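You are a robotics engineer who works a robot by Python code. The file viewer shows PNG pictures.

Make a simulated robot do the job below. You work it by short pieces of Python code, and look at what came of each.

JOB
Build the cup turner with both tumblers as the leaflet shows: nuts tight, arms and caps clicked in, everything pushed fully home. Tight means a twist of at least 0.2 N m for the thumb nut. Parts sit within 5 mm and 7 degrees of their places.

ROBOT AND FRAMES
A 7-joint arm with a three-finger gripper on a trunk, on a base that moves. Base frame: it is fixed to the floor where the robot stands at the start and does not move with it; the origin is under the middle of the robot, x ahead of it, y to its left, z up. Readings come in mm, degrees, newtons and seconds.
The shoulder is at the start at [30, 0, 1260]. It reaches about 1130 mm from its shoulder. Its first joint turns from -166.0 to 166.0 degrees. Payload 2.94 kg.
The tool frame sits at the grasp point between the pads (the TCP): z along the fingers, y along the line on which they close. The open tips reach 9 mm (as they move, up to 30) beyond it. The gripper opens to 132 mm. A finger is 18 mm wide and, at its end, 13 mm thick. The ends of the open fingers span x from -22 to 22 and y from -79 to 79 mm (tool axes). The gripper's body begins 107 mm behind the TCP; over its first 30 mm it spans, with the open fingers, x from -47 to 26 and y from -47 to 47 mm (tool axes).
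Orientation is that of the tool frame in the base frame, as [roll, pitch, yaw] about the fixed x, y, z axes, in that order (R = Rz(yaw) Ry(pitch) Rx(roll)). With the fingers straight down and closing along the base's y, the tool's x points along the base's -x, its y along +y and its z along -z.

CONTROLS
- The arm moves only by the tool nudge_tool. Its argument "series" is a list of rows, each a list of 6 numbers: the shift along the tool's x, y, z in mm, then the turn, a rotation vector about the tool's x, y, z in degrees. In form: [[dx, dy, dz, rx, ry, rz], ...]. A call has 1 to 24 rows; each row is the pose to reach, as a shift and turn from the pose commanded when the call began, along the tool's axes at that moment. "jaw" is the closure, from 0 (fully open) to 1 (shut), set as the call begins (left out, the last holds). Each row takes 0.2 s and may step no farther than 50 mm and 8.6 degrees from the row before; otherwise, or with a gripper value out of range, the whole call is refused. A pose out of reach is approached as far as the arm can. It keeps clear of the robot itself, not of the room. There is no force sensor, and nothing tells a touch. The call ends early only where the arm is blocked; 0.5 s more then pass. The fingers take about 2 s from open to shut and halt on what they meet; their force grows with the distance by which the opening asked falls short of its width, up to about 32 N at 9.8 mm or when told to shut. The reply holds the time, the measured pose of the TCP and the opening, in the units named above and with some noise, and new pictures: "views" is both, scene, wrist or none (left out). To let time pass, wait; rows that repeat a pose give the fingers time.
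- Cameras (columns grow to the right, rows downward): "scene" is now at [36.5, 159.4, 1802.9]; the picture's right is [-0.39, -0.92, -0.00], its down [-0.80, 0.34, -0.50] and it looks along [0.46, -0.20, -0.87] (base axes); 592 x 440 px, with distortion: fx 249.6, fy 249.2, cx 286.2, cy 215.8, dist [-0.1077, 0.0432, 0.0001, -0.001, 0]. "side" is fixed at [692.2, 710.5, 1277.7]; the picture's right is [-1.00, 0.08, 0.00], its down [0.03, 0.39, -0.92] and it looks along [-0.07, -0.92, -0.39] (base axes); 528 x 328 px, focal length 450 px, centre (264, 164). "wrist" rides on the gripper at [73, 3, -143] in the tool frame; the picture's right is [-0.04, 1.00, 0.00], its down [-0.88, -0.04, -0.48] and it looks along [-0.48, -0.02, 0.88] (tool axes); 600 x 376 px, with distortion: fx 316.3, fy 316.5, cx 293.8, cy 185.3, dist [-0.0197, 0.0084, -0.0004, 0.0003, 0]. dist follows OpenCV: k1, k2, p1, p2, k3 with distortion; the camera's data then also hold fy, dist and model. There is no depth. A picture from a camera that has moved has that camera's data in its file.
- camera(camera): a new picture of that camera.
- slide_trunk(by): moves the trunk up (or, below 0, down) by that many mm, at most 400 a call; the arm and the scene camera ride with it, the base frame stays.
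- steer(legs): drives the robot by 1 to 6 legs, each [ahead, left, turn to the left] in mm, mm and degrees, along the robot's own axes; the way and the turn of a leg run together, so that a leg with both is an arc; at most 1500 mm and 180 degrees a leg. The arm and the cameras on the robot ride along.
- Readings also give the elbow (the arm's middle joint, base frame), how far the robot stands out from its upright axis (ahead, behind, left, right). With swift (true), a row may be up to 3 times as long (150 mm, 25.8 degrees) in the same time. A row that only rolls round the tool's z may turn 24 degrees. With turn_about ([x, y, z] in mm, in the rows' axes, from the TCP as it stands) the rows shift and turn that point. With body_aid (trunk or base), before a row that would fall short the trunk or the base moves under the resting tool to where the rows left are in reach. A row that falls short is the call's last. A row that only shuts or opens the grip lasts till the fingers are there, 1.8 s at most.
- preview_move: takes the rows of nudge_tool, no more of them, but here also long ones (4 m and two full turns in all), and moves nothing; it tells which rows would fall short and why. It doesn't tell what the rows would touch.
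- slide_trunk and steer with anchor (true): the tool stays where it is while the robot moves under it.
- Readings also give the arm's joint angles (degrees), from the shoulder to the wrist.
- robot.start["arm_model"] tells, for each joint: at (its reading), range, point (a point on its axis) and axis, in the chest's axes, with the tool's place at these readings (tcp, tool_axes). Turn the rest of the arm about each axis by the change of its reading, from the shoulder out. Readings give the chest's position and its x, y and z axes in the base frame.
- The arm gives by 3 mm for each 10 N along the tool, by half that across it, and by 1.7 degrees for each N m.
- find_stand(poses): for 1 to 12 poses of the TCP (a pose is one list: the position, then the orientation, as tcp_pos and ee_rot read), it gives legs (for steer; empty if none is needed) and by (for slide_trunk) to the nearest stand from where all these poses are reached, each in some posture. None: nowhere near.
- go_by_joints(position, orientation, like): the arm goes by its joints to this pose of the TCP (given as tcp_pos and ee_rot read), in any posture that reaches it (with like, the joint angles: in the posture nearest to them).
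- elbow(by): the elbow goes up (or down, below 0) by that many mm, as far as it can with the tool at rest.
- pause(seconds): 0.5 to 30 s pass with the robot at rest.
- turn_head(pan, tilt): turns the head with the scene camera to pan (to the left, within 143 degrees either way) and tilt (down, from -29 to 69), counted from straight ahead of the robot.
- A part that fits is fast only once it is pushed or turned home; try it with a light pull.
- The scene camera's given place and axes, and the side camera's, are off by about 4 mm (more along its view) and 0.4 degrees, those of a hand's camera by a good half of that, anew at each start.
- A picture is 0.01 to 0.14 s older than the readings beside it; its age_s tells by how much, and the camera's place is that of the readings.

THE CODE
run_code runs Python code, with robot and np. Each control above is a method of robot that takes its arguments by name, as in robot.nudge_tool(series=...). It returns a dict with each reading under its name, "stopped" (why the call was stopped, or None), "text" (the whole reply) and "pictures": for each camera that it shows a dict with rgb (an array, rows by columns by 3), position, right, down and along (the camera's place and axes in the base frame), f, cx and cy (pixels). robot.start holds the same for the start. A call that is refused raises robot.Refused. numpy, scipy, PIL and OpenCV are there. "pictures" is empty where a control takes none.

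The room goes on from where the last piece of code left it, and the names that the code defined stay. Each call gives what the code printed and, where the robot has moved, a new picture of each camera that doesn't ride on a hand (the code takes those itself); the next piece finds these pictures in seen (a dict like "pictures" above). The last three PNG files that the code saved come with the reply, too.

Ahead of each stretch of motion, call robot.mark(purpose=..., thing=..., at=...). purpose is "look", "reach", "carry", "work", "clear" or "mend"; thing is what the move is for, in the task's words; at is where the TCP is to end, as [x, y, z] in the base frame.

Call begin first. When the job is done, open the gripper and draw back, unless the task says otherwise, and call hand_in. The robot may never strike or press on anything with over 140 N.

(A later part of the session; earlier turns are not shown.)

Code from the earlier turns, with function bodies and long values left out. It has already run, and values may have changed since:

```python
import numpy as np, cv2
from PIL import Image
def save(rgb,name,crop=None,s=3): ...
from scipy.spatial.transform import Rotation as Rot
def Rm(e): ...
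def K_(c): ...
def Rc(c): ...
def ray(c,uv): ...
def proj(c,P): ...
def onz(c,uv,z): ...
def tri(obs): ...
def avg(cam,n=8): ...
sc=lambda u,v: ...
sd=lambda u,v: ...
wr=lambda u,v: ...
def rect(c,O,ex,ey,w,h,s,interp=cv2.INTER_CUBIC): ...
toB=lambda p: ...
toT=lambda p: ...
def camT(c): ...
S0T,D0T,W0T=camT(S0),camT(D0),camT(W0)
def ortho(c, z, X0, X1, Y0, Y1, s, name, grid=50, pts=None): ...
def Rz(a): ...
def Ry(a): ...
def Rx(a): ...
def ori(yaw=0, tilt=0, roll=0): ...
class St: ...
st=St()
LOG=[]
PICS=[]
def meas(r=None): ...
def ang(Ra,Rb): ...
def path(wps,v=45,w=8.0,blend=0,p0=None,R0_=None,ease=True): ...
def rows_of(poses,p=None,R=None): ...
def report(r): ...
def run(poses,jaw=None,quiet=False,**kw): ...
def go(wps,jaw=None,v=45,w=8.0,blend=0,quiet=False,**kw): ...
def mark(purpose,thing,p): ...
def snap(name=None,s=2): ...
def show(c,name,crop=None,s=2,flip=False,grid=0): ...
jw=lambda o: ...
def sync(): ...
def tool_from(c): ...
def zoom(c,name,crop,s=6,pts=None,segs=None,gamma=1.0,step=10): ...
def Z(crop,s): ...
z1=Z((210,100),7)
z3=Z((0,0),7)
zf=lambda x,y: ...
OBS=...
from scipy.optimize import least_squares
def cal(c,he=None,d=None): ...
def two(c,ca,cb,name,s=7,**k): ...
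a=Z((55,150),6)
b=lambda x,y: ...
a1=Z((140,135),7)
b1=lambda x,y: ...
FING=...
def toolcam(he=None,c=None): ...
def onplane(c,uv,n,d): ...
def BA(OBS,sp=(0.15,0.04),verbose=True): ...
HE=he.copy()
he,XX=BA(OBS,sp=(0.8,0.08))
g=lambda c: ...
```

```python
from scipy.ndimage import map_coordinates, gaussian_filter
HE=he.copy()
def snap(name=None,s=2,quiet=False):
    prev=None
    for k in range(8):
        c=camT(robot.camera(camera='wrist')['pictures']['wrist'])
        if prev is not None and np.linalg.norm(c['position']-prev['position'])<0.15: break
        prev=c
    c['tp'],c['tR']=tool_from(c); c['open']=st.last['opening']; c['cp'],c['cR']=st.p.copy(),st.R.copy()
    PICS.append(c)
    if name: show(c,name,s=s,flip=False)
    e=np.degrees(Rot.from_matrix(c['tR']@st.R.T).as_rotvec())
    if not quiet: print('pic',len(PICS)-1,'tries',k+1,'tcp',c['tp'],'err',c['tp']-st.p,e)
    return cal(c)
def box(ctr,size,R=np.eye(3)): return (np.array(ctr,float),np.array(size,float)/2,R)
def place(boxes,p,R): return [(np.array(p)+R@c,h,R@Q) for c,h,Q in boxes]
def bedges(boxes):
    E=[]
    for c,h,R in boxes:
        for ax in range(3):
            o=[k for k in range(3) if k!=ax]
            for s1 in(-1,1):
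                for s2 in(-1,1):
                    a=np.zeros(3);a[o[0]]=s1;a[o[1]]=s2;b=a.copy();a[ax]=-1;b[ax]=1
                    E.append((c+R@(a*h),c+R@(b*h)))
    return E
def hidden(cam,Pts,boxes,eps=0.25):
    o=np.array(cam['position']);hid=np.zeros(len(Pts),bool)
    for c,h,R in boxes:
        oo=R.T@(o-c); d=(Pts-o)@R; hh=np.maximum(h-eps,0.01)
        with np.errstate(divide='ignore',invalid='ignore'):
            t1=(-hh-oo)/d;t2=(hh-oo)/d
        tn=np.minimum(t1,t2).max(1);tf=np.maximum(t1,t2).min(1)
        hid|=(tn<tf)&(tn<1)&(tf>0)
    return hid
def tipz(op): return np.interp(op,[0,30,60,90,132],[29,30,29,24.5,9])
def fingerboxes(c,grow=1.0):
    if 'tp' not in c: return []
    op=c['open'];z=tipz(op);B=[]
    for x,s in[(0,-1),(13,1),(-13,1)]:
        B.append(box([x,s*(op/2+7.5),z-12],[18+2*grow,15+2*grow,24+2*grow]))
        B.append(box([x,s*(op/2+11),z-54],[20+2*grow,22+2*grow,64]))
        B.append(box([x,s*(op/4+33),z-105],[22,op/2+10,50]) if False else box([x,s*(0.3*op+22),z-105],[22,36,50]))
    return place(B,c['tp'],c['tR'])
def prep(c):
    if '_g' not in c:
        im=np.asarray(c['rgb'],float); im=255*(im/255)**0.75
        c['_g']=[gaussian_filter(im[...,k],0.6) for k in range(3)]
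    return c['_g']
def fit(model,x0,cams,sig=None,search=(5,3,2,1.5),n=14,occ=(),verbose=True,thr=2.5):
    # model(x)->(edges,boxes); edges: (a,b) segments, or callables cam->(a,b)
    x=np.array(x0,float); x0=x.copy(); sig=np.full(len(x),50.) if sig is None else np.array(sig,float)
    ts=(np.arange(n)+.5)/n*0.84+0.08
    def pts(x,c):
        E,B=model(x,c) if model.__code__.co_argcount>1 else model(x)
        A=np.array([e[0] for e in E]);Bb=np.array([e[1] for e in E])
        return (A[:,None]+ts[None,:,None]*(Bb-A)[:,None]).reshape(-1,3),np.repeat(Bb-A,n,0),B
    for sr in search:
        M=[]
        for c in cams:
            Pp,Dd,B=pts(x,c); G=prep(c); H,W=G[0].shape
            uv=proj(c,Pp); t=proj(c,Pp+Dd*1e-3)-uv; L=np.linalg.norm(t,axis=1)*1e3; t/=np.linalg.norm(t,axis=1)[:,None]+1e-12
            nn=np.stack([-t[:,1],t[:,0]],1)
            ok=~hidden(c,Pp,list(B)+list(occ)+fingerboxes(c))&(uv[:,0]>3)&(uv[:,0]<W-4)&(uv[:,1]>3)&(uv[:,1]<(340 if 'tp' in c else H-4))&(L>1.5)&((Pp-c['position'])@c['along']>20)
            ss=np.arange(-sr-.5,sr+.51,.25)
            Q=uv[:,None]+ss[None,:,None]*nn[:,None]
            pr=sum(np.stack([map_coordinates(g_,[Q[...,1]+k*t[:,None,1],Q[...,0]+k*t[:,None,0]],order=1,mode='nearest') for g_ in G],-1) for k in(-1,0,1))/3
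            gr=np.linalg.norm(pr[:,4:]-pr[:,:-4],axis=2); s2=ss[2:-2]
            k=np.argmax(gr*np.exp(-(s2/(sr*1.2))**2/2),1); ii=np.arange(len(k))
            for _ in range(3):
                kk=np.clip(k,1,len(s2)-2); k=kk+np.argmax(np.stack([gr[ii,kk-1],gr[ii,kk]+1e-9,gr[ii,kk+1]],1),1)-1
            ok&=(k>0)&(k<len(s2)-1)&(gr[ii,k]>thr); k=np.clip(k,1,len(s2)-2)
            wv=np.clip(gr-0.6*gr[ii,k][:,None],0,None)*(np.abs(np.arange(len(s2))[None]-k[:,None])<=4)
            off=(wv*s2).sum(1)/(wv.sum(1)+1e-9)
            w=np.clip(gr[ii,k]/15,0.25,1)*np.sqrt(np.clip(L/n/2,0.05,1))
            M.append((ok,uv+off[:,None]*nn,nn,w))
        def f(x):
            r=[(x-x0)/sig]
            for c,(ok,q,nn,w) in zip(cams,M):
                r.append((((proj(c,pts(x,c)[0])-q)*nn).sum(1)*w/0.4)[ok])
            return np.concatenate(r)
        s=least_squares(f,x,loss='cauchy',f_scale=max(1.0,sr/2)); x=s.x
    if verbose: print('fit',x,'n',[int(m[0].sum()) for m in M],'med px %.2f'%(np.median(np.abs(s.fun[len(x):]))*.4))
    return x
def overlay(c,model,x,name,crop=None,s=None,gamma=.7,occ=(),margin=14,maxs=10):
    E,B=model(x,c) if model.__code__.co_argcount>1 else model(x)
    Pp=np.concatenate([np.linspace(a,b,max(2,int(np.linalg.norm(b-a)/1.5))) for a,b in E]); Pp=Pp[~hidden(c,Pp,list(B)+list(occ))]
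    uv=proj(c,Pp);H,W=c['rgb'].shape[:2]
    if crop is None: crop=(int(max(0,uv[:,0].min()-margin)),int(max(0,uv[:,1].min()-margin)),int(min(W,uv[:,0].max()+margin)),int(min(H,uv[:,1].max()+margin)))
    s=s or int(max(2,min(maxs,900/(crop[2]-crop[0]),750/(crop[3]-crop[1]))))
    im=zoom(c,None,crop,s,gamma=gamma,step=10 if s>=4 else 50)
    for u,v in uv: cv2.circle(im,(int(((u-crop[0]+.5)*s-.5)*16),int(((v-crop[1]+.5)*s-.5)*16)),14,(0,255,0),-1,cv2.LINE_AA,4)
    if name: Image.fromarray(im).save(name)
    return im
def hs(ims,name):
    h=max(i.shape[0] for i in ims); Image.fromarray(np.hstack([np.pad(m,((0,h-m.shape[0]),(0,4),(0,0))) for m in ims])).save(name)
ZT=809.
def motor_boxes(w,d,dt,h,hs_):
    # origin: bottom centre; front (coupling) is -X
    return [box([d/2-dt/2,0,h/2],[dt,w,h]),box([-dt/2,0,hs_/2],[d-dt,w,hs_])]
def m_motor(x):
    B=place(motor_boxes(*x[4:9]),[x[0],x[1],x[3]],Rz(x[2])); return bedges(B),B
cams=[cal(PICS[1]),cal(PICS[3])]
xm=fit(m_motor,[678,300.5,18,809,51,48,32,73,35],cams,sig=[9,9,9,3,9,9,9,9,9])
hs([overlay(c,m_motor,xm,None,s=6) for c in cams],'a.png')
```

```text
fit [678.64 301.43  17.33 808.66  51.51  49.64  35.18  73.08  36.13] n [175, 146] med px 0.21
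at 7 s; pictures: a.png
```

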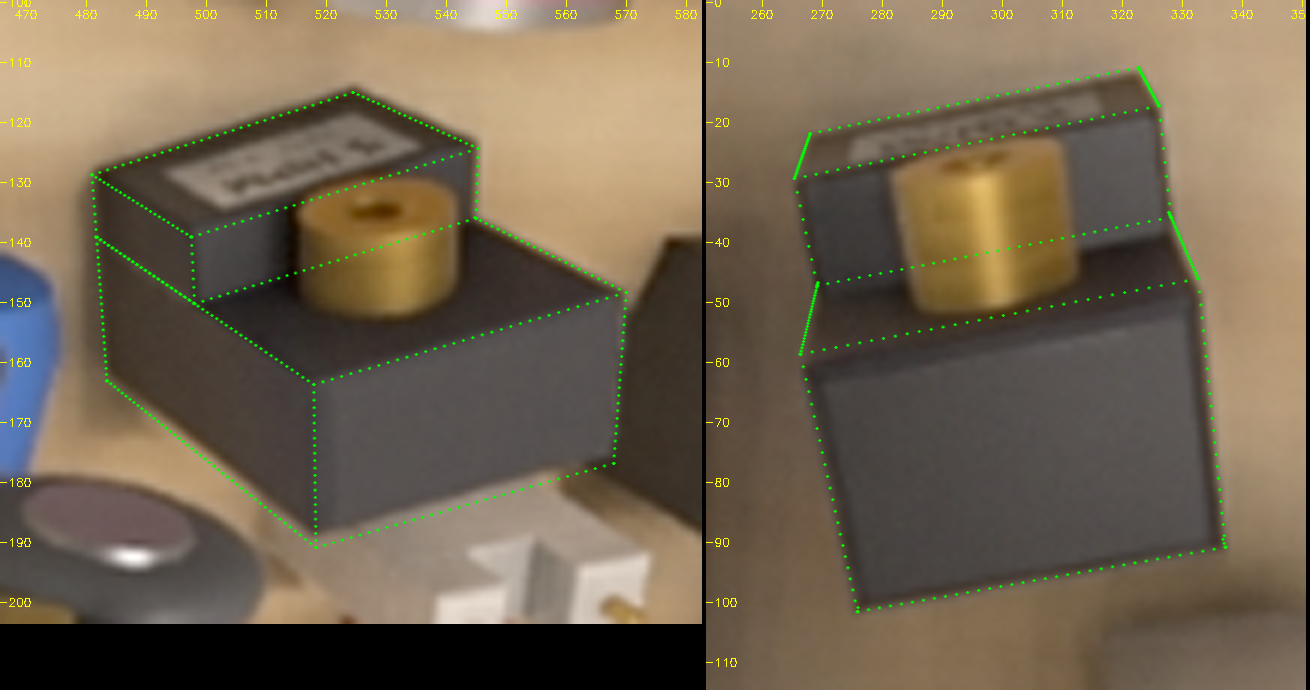

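```python
tc=toolcam()
print('knuckles',[onplane(tc,uv,[1,0,0],10).round(1).tolist() for uv in [a1(243,228),a1(88,418),wr(241,469)]])
print('outer',[onplane(tc,uv,[1,0,0],7).round(1).tolist() for uv in [a1(345,115),a1(137,272),wr(268,405),wr(197,488)]])
print('knuckles R',[onplane(tc,uv,[1,0,0],23).round(1).tolist() for uv in [b1(1020,157),b1(1203,310),wr(969,374)]])
print('outer R',[onplane(tc,uv,[1,0,0],20).round(1).tolist() for uv in [b1(900,62),b1(1133,185),wr(933,320),wr(1019,392)]])
def frame_boxes(cx,cy,lx,ly,t,h):
    return [box([cx,cy+s*(ly-t)/2,h/2],[lx,t,h]) for s in(-1,1)]+[box([cx+s*(lx-t)/2,cy,h/2],[t,ly,h]) for s in(-1,1)]
def frame_edges(cx,cy,lx,ly,t,h):
    E=bedges([box([cx,cy,h/2],[lx,ly,h])])
    E+=[e for e in bedges([box([cx,cy,h/2],[lx-2*t,ly-2*t,h])]) if max(e[0][2],e[1][2])<0.01]
    return E
def m_base(x):
    # origin: on the plate, midway between the motor pockets
    X,Y,yaw,z,sp,mlx,mly,mh,sx,slx,sly,sh,t=x[:13]
    E=[];B=[]
    for s in(-1,1):
        for a_ in[(0,s*sp,mlx,mly,t,mh),(sx,s*sp,slx,sly,t,sh)]:
            E+=frame_edges(*a_);B+=frame_boxes(*a_)
    R=Rz(yaw);p=np.array([X,Y,z])
    return [(p+R@a_,p+R@b_) for a_,b_ in E],place(B,p,R)
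cams=[cal(PICS[0]),cal(PICS[1]),cal(PICS[3])]
xb=fit(m_base,[732,57,0,821,52,59,61,14,-65,30,49,16,4],cams,search=(3,2,1.5,1.5))
hs([overlay(c,m_base,xb,None,s=5) for c in cams[1:]],'a.png')
print(tri([(cal(PICS[1]),z1(85,988)),(D0T,(100+706/5-.5,120+60/5-.5))]))
print('stud tops',onplane(cams[2],z3(748,983),[0,1,0],157),onplane(cams[2],z3(748,983),[1,0,0],739),onplane(cams[1],z1(85,988),[1,0,0],739),onz(cams[2],z3(1053,668),821))
```

```text
knuckles [[10.0, -57.9, -3.1], [10.0, -58.6, -29.0], [10.0, -59.0, -55.7]]
outer [[7.0, -59.5, 24.6], [7.0, -66.1, -3.1], [7.0, -66.8, -29.8], [7.0, -67.1, -56.6]]
knuckles R [[23.0, 57.7, -4.3], [23.0, 58.8, -29.6], [23.0, 59.4, -55.7]]
outer R [[20.0, 59.7, 26.3], [20.0, 66.3, -2.3], [20.0, 67.2, -29.2], [20.0, 67.4, -56.7]]
fit [731.52  56.5   -0.97 821.59  51.7   60.96  60.64  13.01 -65.84  28.81  48.8   14.78   3.99] n [319, 497, 193] med px 0.24
(array([740.25, -42.41, 917.69]), [3.5, 3.5])
stud tops [741.67 157.   919.21] [739.   159.57 923.57] [739.   -43.37 913.65] [742.75 155.17 821.  ]
at 7 s; pictures: a.png
```

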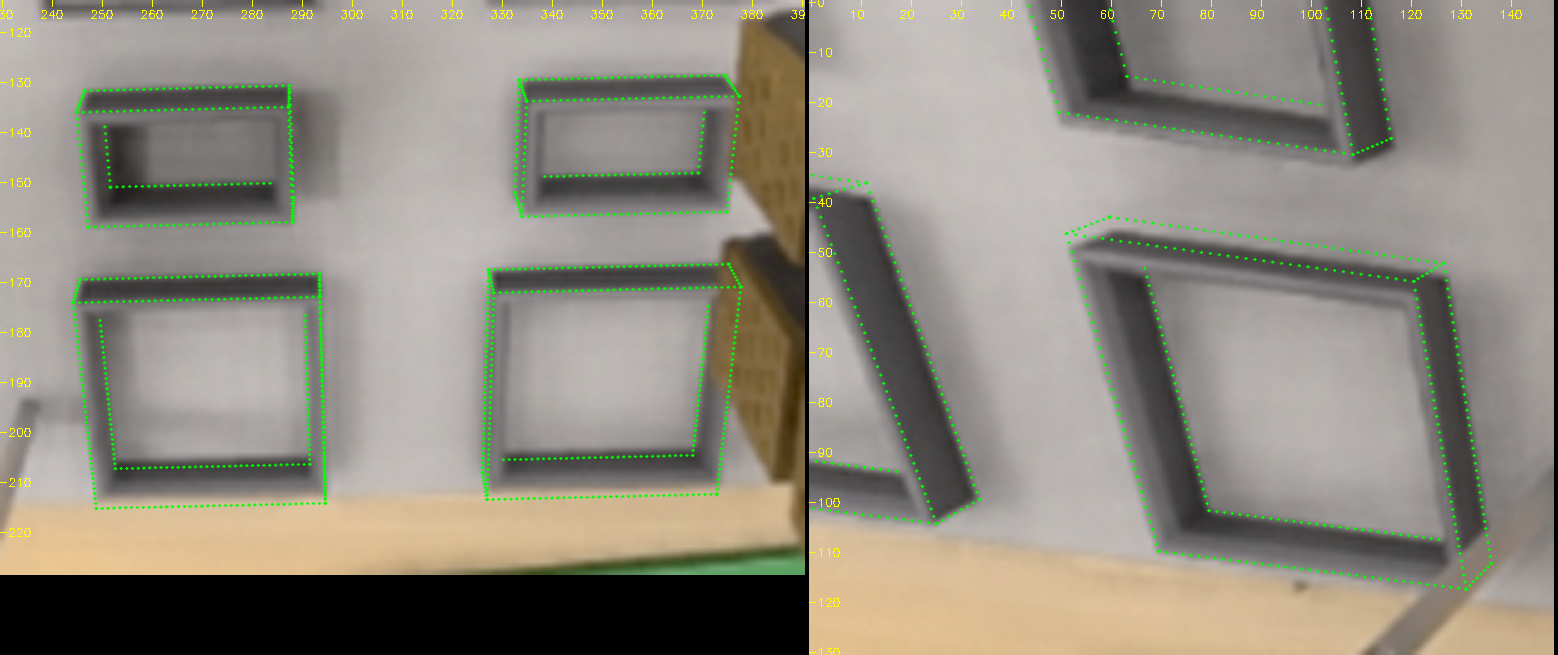

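```python
def circ(ctr,ax,r,n=16):
    ax=np.array(ax,float);ax/=np.linalg.norm(ax)
    u=np.cross(ax,[0,0,1.]) if abs(ax[2])<0.9 else np.cross(ax,[1.,0,0]); u/=np.linalg.norm(u); v=np.cross(ax,u)
    t=np.linspace(0,2*np.pi,n+1); k=2/(1+np.cos(np.pi/n))
    Pp=np.array(ctr)+r*k*(np.cos(t)[:,None]*u+np.sin(t)[:,None]*v)
    return [(Pp[i],Pp[i+1]) for i in range(n)]
def sil(c,a,b,r):
    a=np.array(a,float);b=np.array(b,float);ax=(b-a)/np.linalg.norm(b-a)
    d=c['position']-a; d-=ax*(d@ax); L=np.linalg.norm(d); d/=L; u=np.cross(ax,d); k=r/L
    return [(a+r*(k*d+s*np.sqrt(1-k*k)*u),b+r*(k*d+s*np.sqrt(1-k*k)*u)) for s in(-1,1)]
c1,c3=cal(PICS[1]),cal(PICS[3])
Rm1=Rz(xm[2]);pm1=np.array([xm[0],xm[1],xm[3]])
q,e=tri([(c1,Z((467,100),6)(376,211)),(c3,zf(1103,975))]);print('coupling hole',Rm1.T@(q-pm1),e)
print('by plane',Rm1.T@(onplane(c1,Z((467,100),6)(376,211),Rm1[:,1],Rm1[:,1]@pm1)-pm1))
print('pink rim top',[onz(c1,wr(1085,208),z) for z in (860,867,874)], onz(c3,wr(860,4),860))
zoom(c1,'a.png',(440,0,600,240),5,gamma=.7)
ortho(c3,809,620,880,200,500,4,'b.png',grid=20)
```

```text
coupling hole [-24.87   0.43  48.94] [0.8, 0.8]
by plane [-26.38  -0.    50.22]
pink rim top [array([619.57, 295.53, 860.  ]), array([617.55, 290.01, 867.  ]), array([615.53, 284.49, 874.  ])] [624.78 393.94 860.  ]
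at 7 s; pictures: a.png, b.png
```

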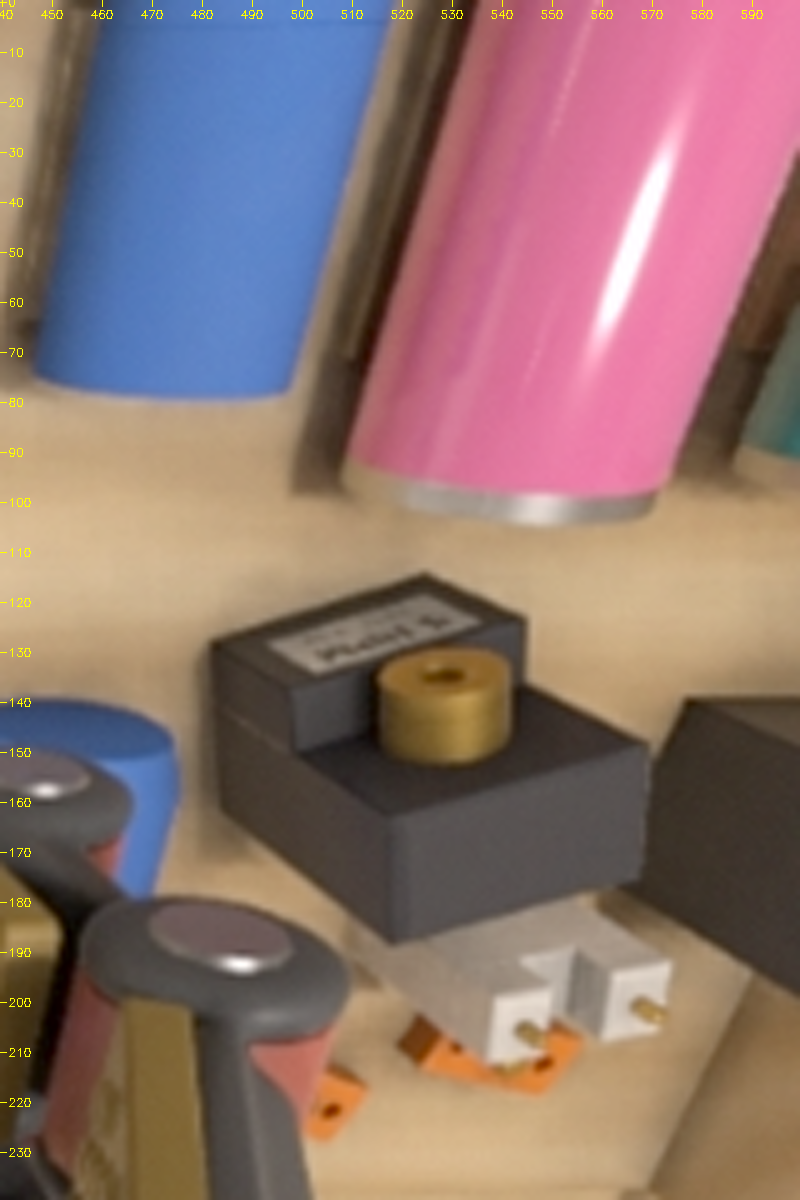

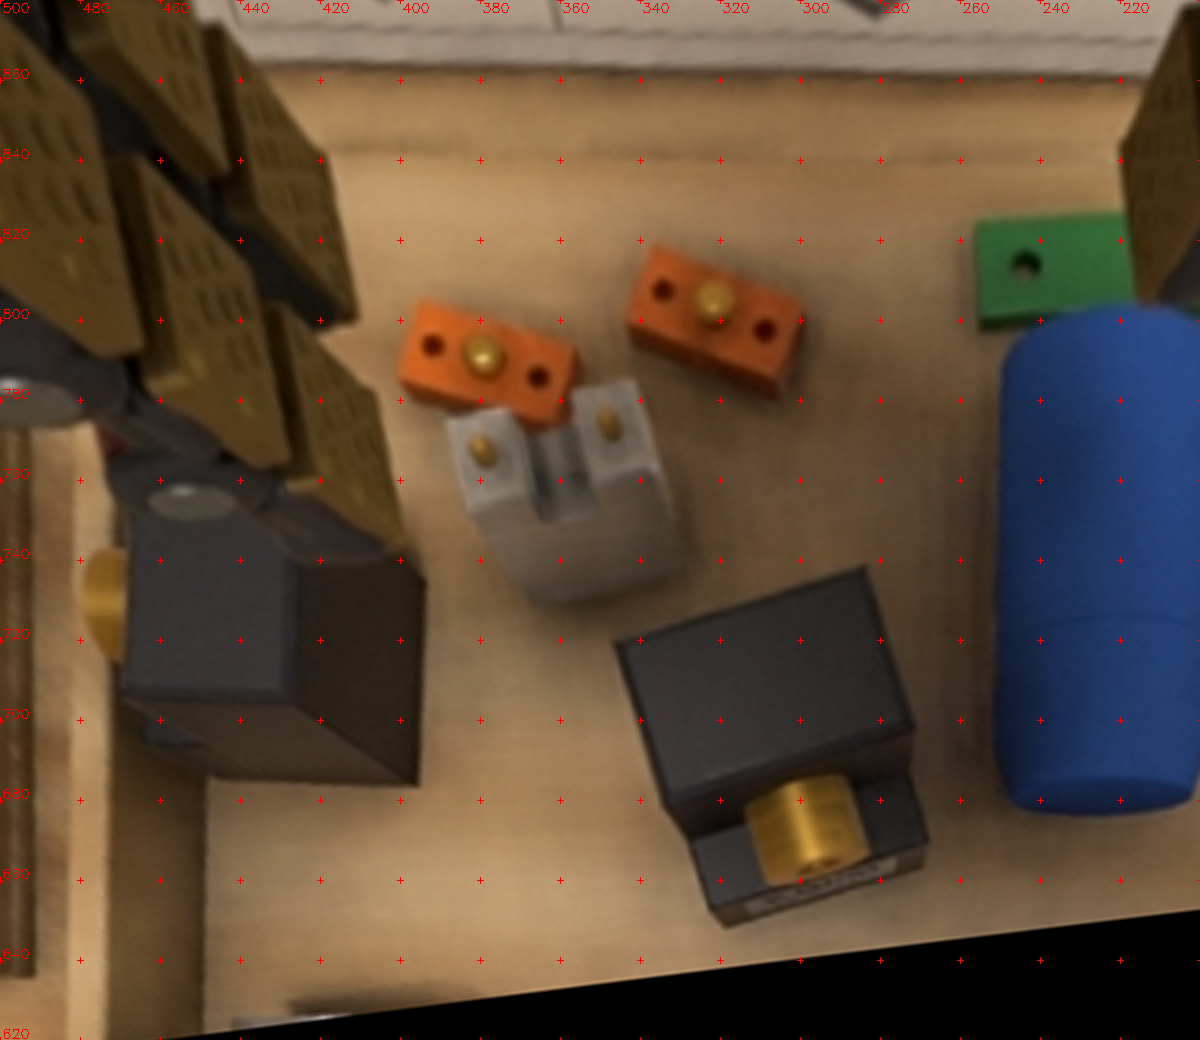

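```python
def sync(c=None):
    c=c or PICS[-1]; st.p,st.R=c['tp'].copy(),c['tR'].copy()
sync()
mark('reach','motor',[678.6,301.4,877])
go([([678.6,301.4,935],ori(17.3-90))],jaw=jw(66))
c=snap('c.png'); sync()
xm2=fit(m_motor,xm,[c],sig=[9,9,9,.3,.3,.3,.3,.3,.3])
xm3=fit(m_motor,xm,[c,cal(PICS[3])],sig=[9,9,9,3,3,3,3,3,3])
hs([overlay(k,m_motor,xm3,None,s=5) for k in (c,cal(PICS[3]))],'a.png')
```

```text
t=9.7 tcp [678.41 303.17 935.9 ] err [-0.19  1.77  0.9 ] rot err [0.19, 0.06, 0.4] open 66.3 j [-0.7, 45.1, 21.8, 67.2, 0.2, 45.5, 96.2] 
pic 4 tries 2 tcp [677.58 303.07 934.64] err [-1.02  1.67 -0.36] [ 0.13 -0.13  0.31]
fit [675.53 302.51  17.18 808.64  49.85  48.68  32.74  76.16  38.91] n [135] med px 0.09
fit [677.98 301.11  17.02 803.81  52.21  46.3   33.83  74.52  39.91] n [125, 141] med px 0.11
at 10 s; pictures: scene, side, c.png, a.png
```

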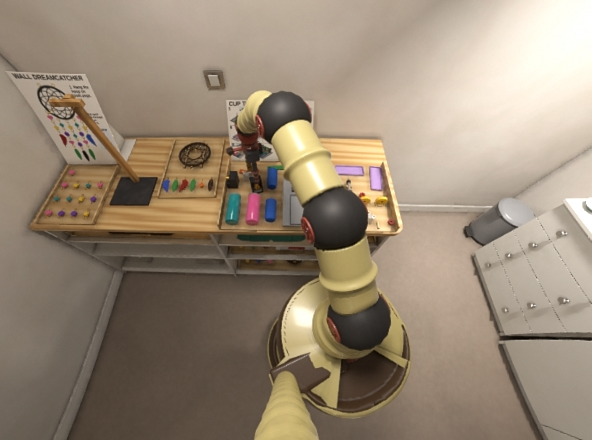

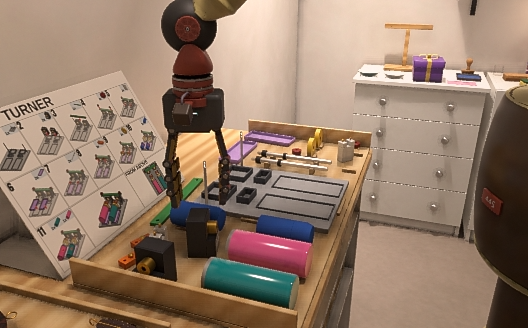

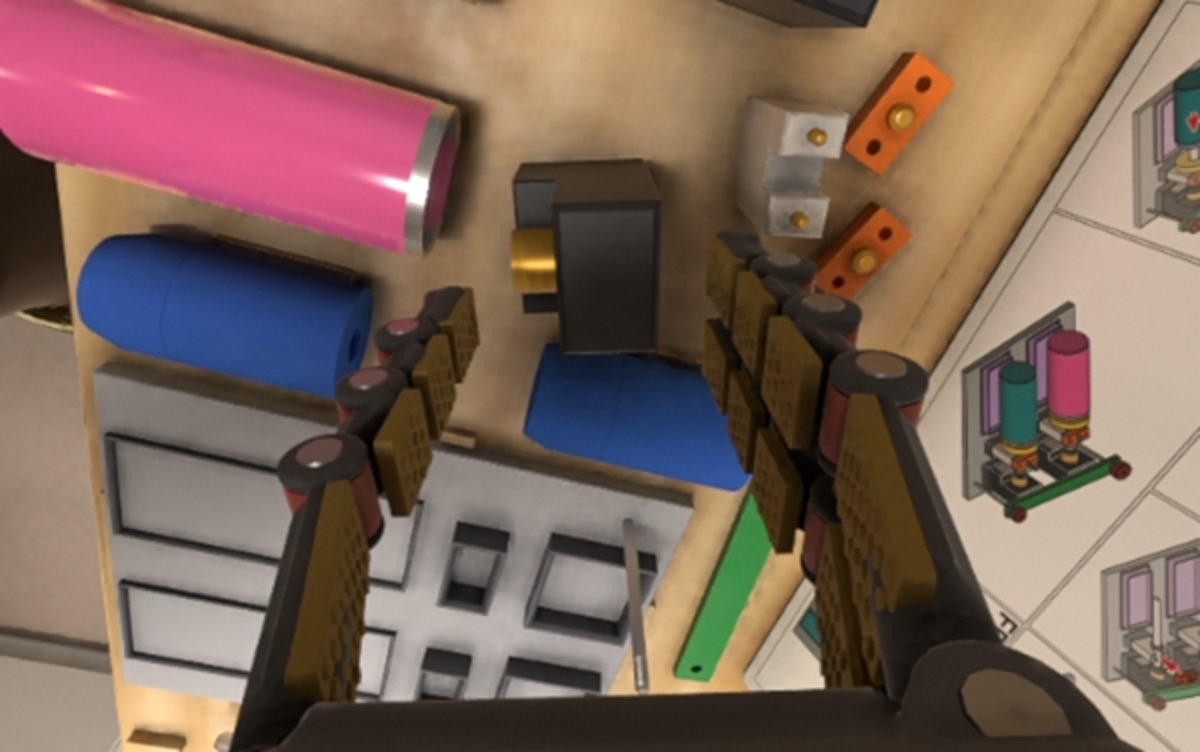

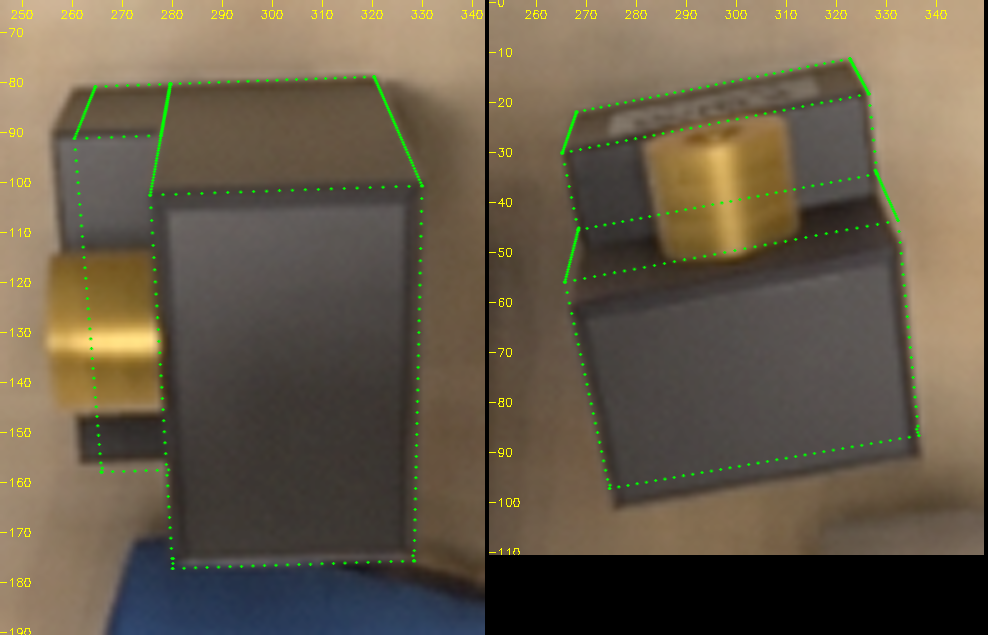

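```python
zoom(PICS[4],'a.png',(360,15,490,160),7,gamma=.7)
zoom(PICS[4],'b.png',(190,225,380,355),7,gamma=.7)
zoom(PICS[3],'c.png',(215,90,385,180),8,gamma=.7)
```

```text
at 10 s; pictures: a.png, b.png, c.png
```

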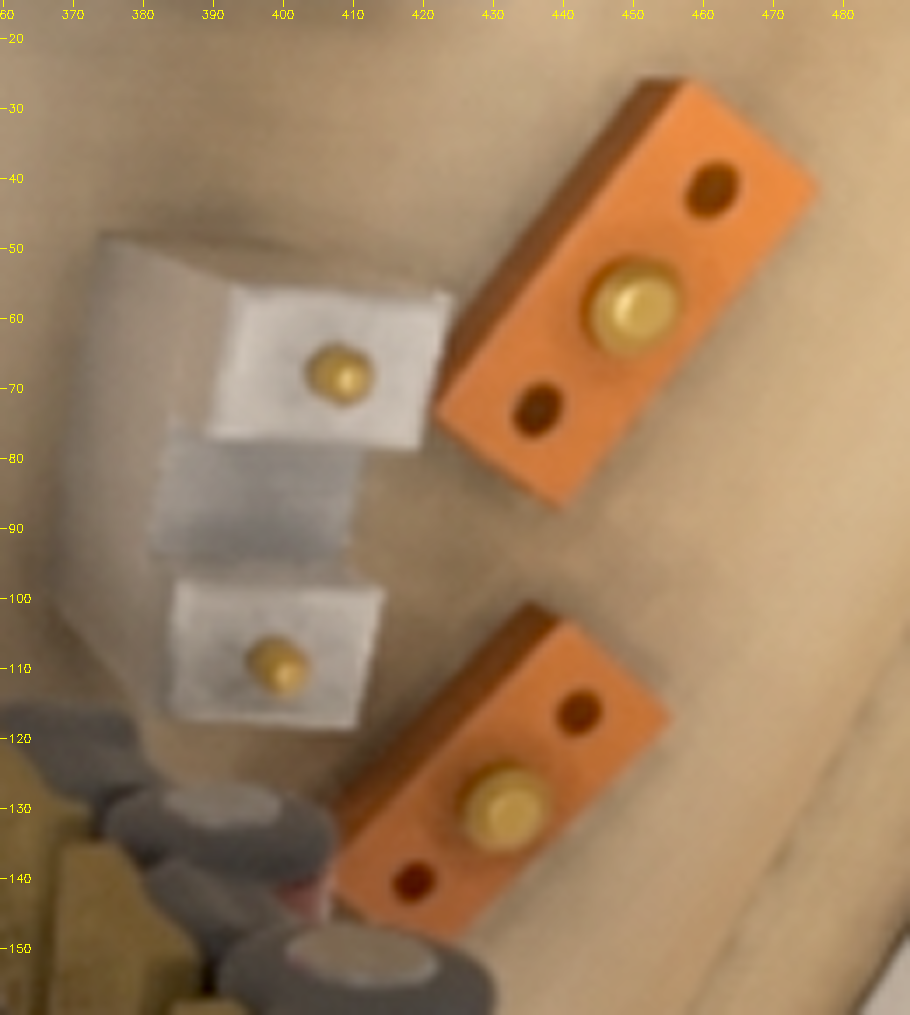

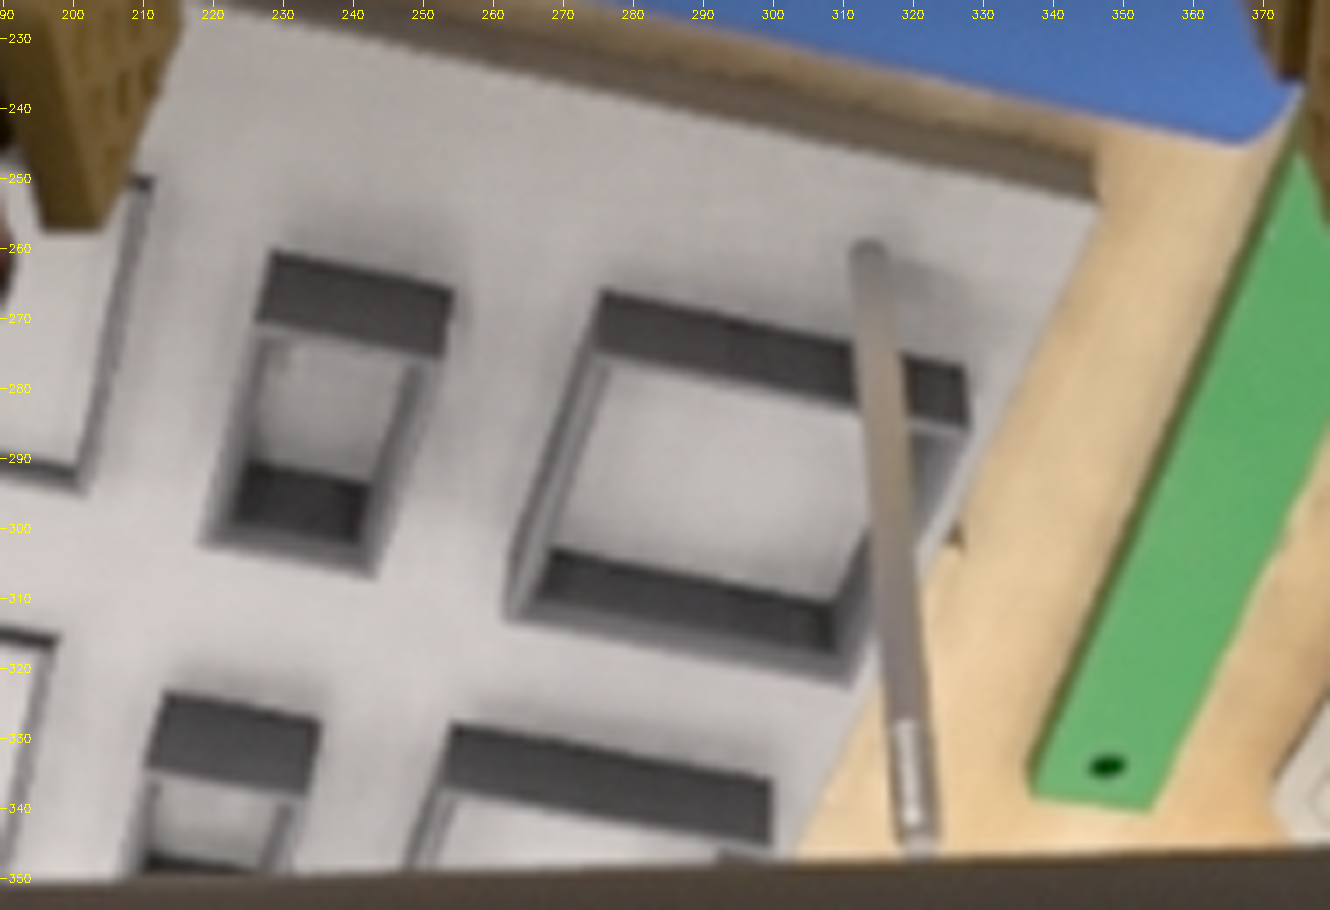

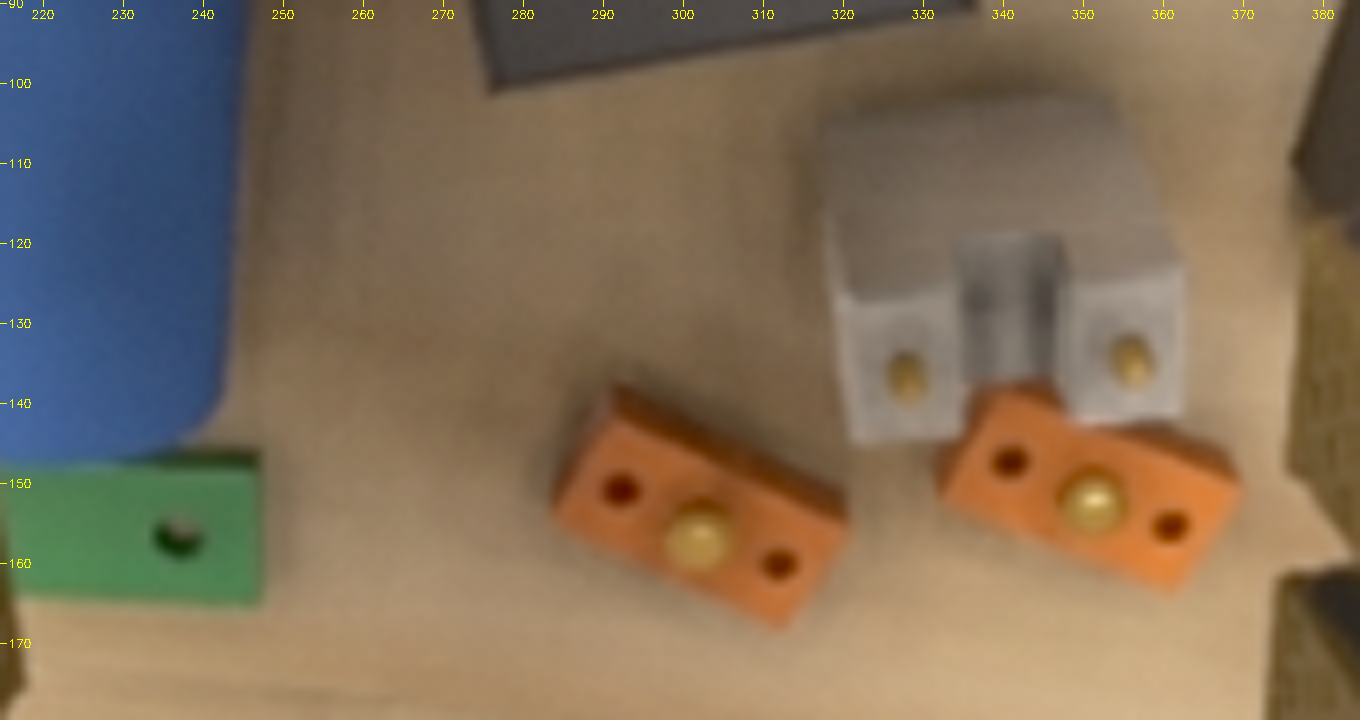

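```python
za=Z((360,15),7);zb=Z((190,225),7);zc=Z((215,90),8)
OBS['barhole'][4]=zb(1107,766); OBS['barc'][4]=zb(1152,813)
OBS['Lmot_br_top'][4]=zb(852,689); OBS['Lst_br_top'][4]=zb(377,579); OBS['Lst_bl_top'][4]=zb(444,362)
OBS['Rmot_fl_bot'][4]=zb(452,721); OBS['Ltray_br'][4]=zb(86,494)
OBS.update({
'capA_h1':{3:zc(1171,526),4:za(713,189)},'capA_h2':{3:zc(1010,461),4:za(538,409)},
'capB_h1':{3:zc(779,564),4:za(579,713)},'capB_h2':{3:zc(621,490),4:za(414,882),1:Z((440,0),5)(331,1111)},
'capA_c':{3:zc(1174,595),4:za(823,186)},'capB_c':{3:zc(786,631),4:za(675,717)},
'st_c1':{3:zc(851,445),4:za(357,730),1:Z((440,0),5)(485,1065)},'st_c2':{3:zc(1184,415),4:za(452,296),1:Z((440,0),5)(669,1034)},
'Lmot_fl_bot':{3:z3(895,387),4:zb(601,289)},
'plate_bl':{3:z3(1203,871),4:zb(1101,203)},
'Lstud_bot':{3:z3(1053,668),4:zb(868,252)},
})
for k in ['mot1_fl_top','mot1_br_top','mot1_bl_top']: OBS.pop(k)
he,XX=BA(OBS,sp=(0.3,0.05))
he2,_=BA({n:{i:v for i,v in o.items() if i!=1} for n,o in OBS.items() if len([i for i in o if i!=1])>1},sp=(0.2,0.04))
```

```text
HE [-1.81 -3.07  1.09 -0.39 -0.09 -0.04] sd [0.47 0.36 1.26 0.1  0.1  0.07] tips [ 8.16 24.23 -0.17  0.38] rms 1.5087913035238893
[-0.08  0.02 -0.34 -0.22  0.44  0.1  -0.15 -0.04 -0.04  0.09 -0.43 -0.44 -0.07 -0.11 -0.17  0.5  -0.21  0.18 -0.13  0.5  -0.29 -0.38 -0.05 -0.26]
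barhole [819.81  46.14 814.45] [0.2, 0.5, 1.7, 0.6]
Lmot_fr_bot [701.65  79.97 821.58] [0.4, 0.3, 1.9]
Rmot_fl_bot [701.09  36.76 820.97] [0.3, 0.4, 2.2, 0.7]
Rmot_bl_top [759.41  35.46 833.99] [0.3, 0.8, 2.1]
Lmot_br_top [759.69  79.08 834.9 ] [0.4, 1.1, 2.2, 0.4]
Lmot_in_bl [758.77 136.93 820.59] [0.1, 0.4]
Lst_br_top [680.3   86.18 836.47] [0.3, 0.5, 2.8, 1.0]
Lst_bl_top [680.8  134.51 836.47] [0.1, 0.3, 2.1, 0.5]
Rst_fr_bot [650.42 -17.46 821.76] [0.2, 0.6]
Rmot_fr_bot [700.18 -24.03 821.57] [0.2, 0.5]
Rtray_bl [632.19  40.05 823.83] [0.5, 0.8]
Ltray_br [632.71  77.95 822.66] [0.3, 0.4, 0.7]
Rstud_bot [737.43 -42.34 820.17] [0.4, 0.7]
barc [832.19  35.2  813.65] [0.8, 0.6, 1.6, 0.2]
nutA [ 638.69 -204.05  820.35] [0.7, 1.1]
capA_h1 [783.86 388.74 822.23] [1.3, 0.7]
capA_h2 [776.63 363.5  821.38] [1.3, 0.7]
capB_h1 [797.52 333.56 821.25] [1.3, 0.6]
capB_h2 [777.   314.03 842.56] [6.6, 0.9, 2.3]
capA_c [795.13 392.12 822.23] [1.4, 0.8]
capB_c [808.25 336.28 822.27] [1.3, 0.7]
st_c1 [753.43 332.73 864.2 ] [1.9, 0.8, 0.6]
st_c2 [743.37 371.66 867.2 ] [1.6, 1.0, 0.1]
Lmot_fl_bot [702.4  140.84 821.95] [2.1, 0.6]
plate_bl [770.96 174.8  820.24] [1.7, 0.6]
Lstud_bot [740.65 155.87 819.34] [2.2, 0.9]
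HE [-1.34 -3.4   0.08 -0.53 -0.09 -0.01] sd [0.51 0.4  1.25 0.11 0.1  0.06] tips [ 8.01 24.34 -0.12  0.74] rms 0.677644371307298
[-0.08  0.32 -0.31  0.11  0.25  0.18 -0.31  0.02 -0.13 -0.14 -0.5  -0.66 -0.25  0.01 -0.32  0.62 -0.24  0.22 -0.13  0.51 -0.26 -0.64  0.   -0.53]
barhole [820.    46.43 815.45] [0.1, 0.7, 0.7]
Lmot_fr_bot [701.75  80.3  822.6 ] [0.3, 0.8]
Rmot_fl_bot [701.18  37.36 822.05] [0.2, 1.0, 0.9]
Rmot_bl_top [759.77  35.6  834.85] [0.1, 0.8]
Lmot_br_top [759.82  79.7  836.29] [0.3, 1.0, 0.7]
Lst_br_top [680.43  86.82 837.83] [0.3, 1.5, 1.4]
Lst_bl_top [680.88 135.02 837.74] [0.1, 1.0, 0.8]
Ltray_br [632.7   78.45 823.53] [0.2, 0.8]
barc [832.45  35.45 814.53] [0.9, 0.6, 0.4]
capA_h1 [785.18 389.45 821.44] [0.5, 0.8]
capA_h2 [777.79 364.   820.75] [0.5, 0.8]
capB_h1 [798.69 333.85 820.85] [0.5, 0.7]
capB_h2 [788.86 309.26 821.09] [0.6, 0.8]
capA_c [796.56 392.86 821.42] [0.6, 0.9]
capB_c [809.49 336.59 821.89] [0.5, 0.7]
st_c1 [753.87 333.07 865.04] [1.0, 1.1]
st_c2 [744.29 372.21 866.55] [0.9, 1.1]
Lmot_fl_bot [702.71 140.79 822.37] [1.0, 0.9]
plate_bl [771.42 174.76 820.69] [0.8, 0.7]
Lstud_bot [741.04 155.82 819.77] [1.2, 1.1]
at 10 s; pictures: none, as the robot has not moved
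```

```python
OBS['capB_h2'].pop(1)
HE=(he+he2)/2
c=cal(PICS[4])
xm3=fit(m_motor,[677,301.5,17.2,809,52,50,35,73,36],[c,cal(PICS[3])],sig=[9,9,9,1,3,3,3,3,3])
xm2=fit(m_motor,xm3,[c],sig=[9,9,9,.02,.02,.02,.02,.02,.02])
hs([overlay(k,m_motor,xm3,None,s=5) for k in (c,cal(PICS[3]))],'a.png')
```

```text
fit [677.49 301.65  16.98 804.89  52.28  47.56  34.02  74.53  40.61] n [130, 149] med px 0.14
fit [677.44 301.68  17.13 804.89  52.28  47.56  34.01  74.53  40.61] n [128] med px 0.17
at 10 s; pictures: a.png
```

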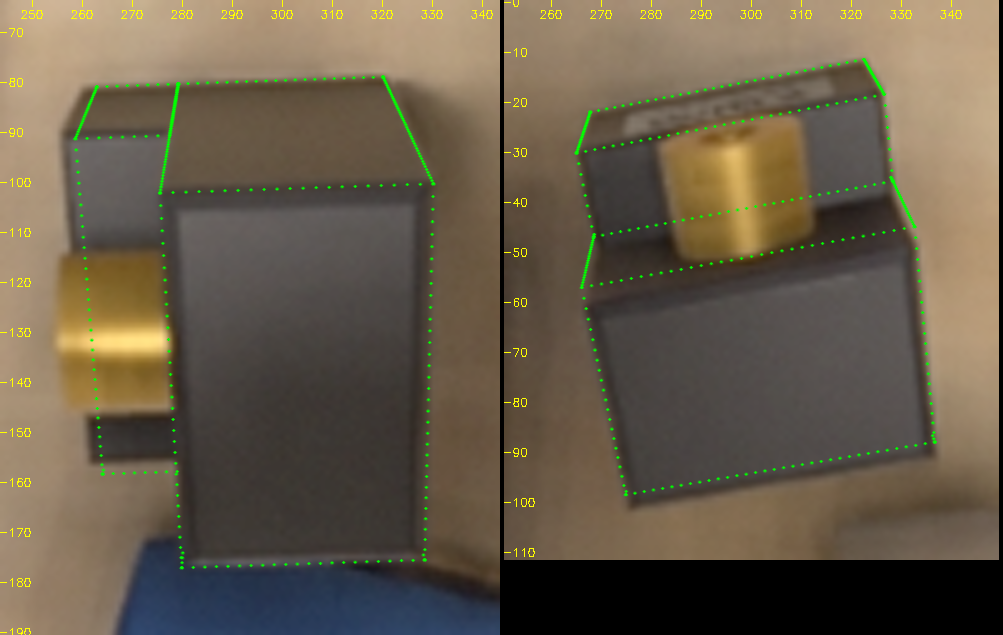

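```python
go([([676.7,301.4,876.5],ori(17.1-90))],v=25)
def grip(jaw=1,n=1): return run([(st.p.copy(),st.R.copy())]*n,jaw=jaw)
grip(jw(36))
c=snap('c.png')
```

```text
t=10.9 tcp [679.81 300.94 878.5 ] err [ 3.11 -0.46  2.  ] rot err [-0.0, 0.0, 0.0] open 66.3 j [-0.5, 50.0, 22.9, 64.8, 0.1, 42.0, 96.5] 
t=12.1 tcp [679.41 301.09 878.8 ] err [ 2.71 -0.31  2.3 ] rot err [-0.12, 0.07, -0.0] open 49.3 j [-0.5, 50.0, 22.9, 64.8, 0.0, 42.1, 96.6] 
pic 5 tries 2 tcp [677.61 300.34 879.17] err [ 0.91 -1.06  2.67] [-0.11  0.09  0.04]
at 12 s; pictures: scene, side, c.png
```

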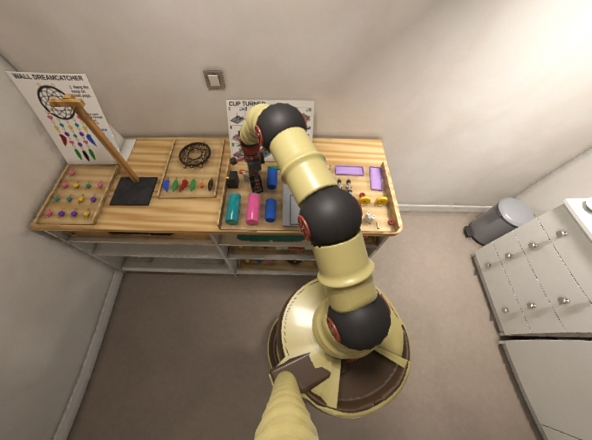

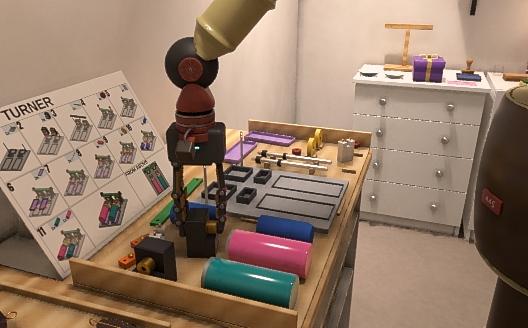

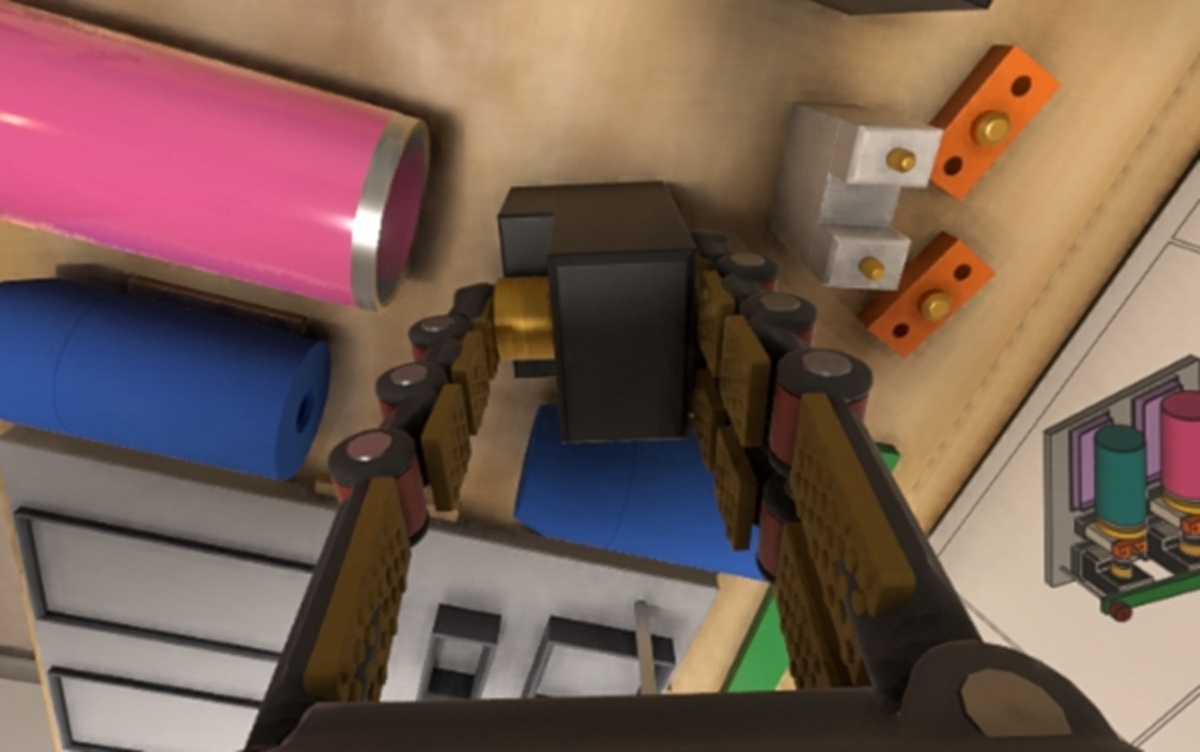

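```python
for c in PICS: c['tp_cam'],c['tR_cam']=c['tp'],c['tR']
rd={0:robot.start,1:LOG[0][2],2:LOG[1][2],4:LOG[2][2],5:LOG[4][2]}
for i,r in rd.items(): PICS[i]['tp_rd'],PICS[i]['tR_rd']=meas(r)
PICS[3]['tp_rd'],PICS[3]['tR_rd']=PICS[3]['tp_cam'],PICS[3]['tR_cam']
for c in PICS: print(c['tp_cam']-c['tp_rd'],np.degrees(Rot.from_matrix(c['tR_cam']@c['tR_rd'].T).as_rotvec()))
z5=lambda x,y:wr(x,y)
zoom(PICS[5],'a.png',(380,15,540,190),6,gamma=.7)
for c in PICS: c['tp'],c['tR']=c['tp_rd'],c['tR_rd']
he,XX=BA(OBS,sp=(0.2,0.05))
```

```text
[ 0.01 -0.36  0.21] [ 0.01  0.01 -0.08]
[ 0.03 -0.6  -2.27] [ 0.11 -0.01 -0.07]
[-0.03  0.03 -0.15] [ 0.12 -0.01  0.02]
[0. 0. 0.] [0. 0. 0.]
[-0.83 -0.1  -1.26] [-0.06 -0.19 -0.09]
[-1.8  -0.75  0.37] [0.02 0.02 0.04]
HE [-1.87 -3.1   0.83 -0.46 -0.07  0.06] sd [0.45 0.33 1.29 0.1  0.09 0.06] tips [ 7.84 23.9  -0.18  0.36] rms 0.5967571604290216
[-0.12  0.36 -0.32  0.1   0.35 -0.14 -0.16 -0.28 -0.02 -0.11 -0.35 -0.64 -0.12  0.14 -0.17  0.73 -0.33  0.06 -0.18  0.38 -0.32 -0.46 -0.01 -0.35]
barhole [820.11  46.31 814.99] [0.2, 0.2, 0.8, 0.4]
Lmot_fr_bot [701.95  80.3  822.28] [0.4, 0.4, 0.8]
Rmot_fl_bot [701.36  37.05 821.61] [0.1, 0.1, 1.0, 0.5]
Rmot_bl_top [759.72  35.68 834.58] [0.3, 0.5, 1.0]
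Lmot_br_top [759.96  79.34 835.59] [0.4, 0.7, 1.2, 0.1]
Lmot_in_bl [759.4  137.45 821.11] [0.3, 0.3]
Lst_br_top [680.58  86.56 837.25] [0.3, 0.3, 1.6, 0.6]
Lst_bl_top [681.1  134.89 837.41] [0.4, 0.3, 1.0, 0.2]
Rst_fr_bot [650.35 -17.38 822.71] [0.2, 0.3]
Rmot_fr_bot [700.17 -24.02 822.53] [0.2, 0.3]
Rtray_bl [632.28  40.35 824.53] [0.5, 0.6]
Ltray_br [632.84  78.28 823.54] [0.5, 0.5, 0.4]
Rstud_bot [737.37 -42.4  821.22] [0.2, 0.3]
barc [832.5   35.33 814.17] [1.1, 0.2, 0.7, 0.3]
nutA [ 637.89 -204.04  822.25] [0.3, 0.7]
capA_h1 [785.59 389.32 820.79] [0.7, 0.3]
capA_h2 [778.04 363.82 820.39] [0.7, 0.3]
capB_h1 [798.88 333.67 820.52] [0.7, 0.3]
capB_h2 [788.96 309.11 820.95] [0.8, 0.3]
capA_c [797.02 392.75 820.66] [0.8, 0.4]
capB_c [809.72 336.41 821.47] [0.7, 0.3]
st_c1 [753.73 332.97 865.69] [1.1, 0.4, 0.7]
st_c2 [743.7  371.9  868.75] [1.2, 0.6, 0.7]
Lmot_fl_bot [702.68 141.19 822.92] [1.1, 0.4]
plate_bl [771.42 174.82 820.67] [0.9, 0.3]
Lstud_bot [740.99 156.03 820.02] [1.3, 0.6]
at 12 s; pictures: a.png
```

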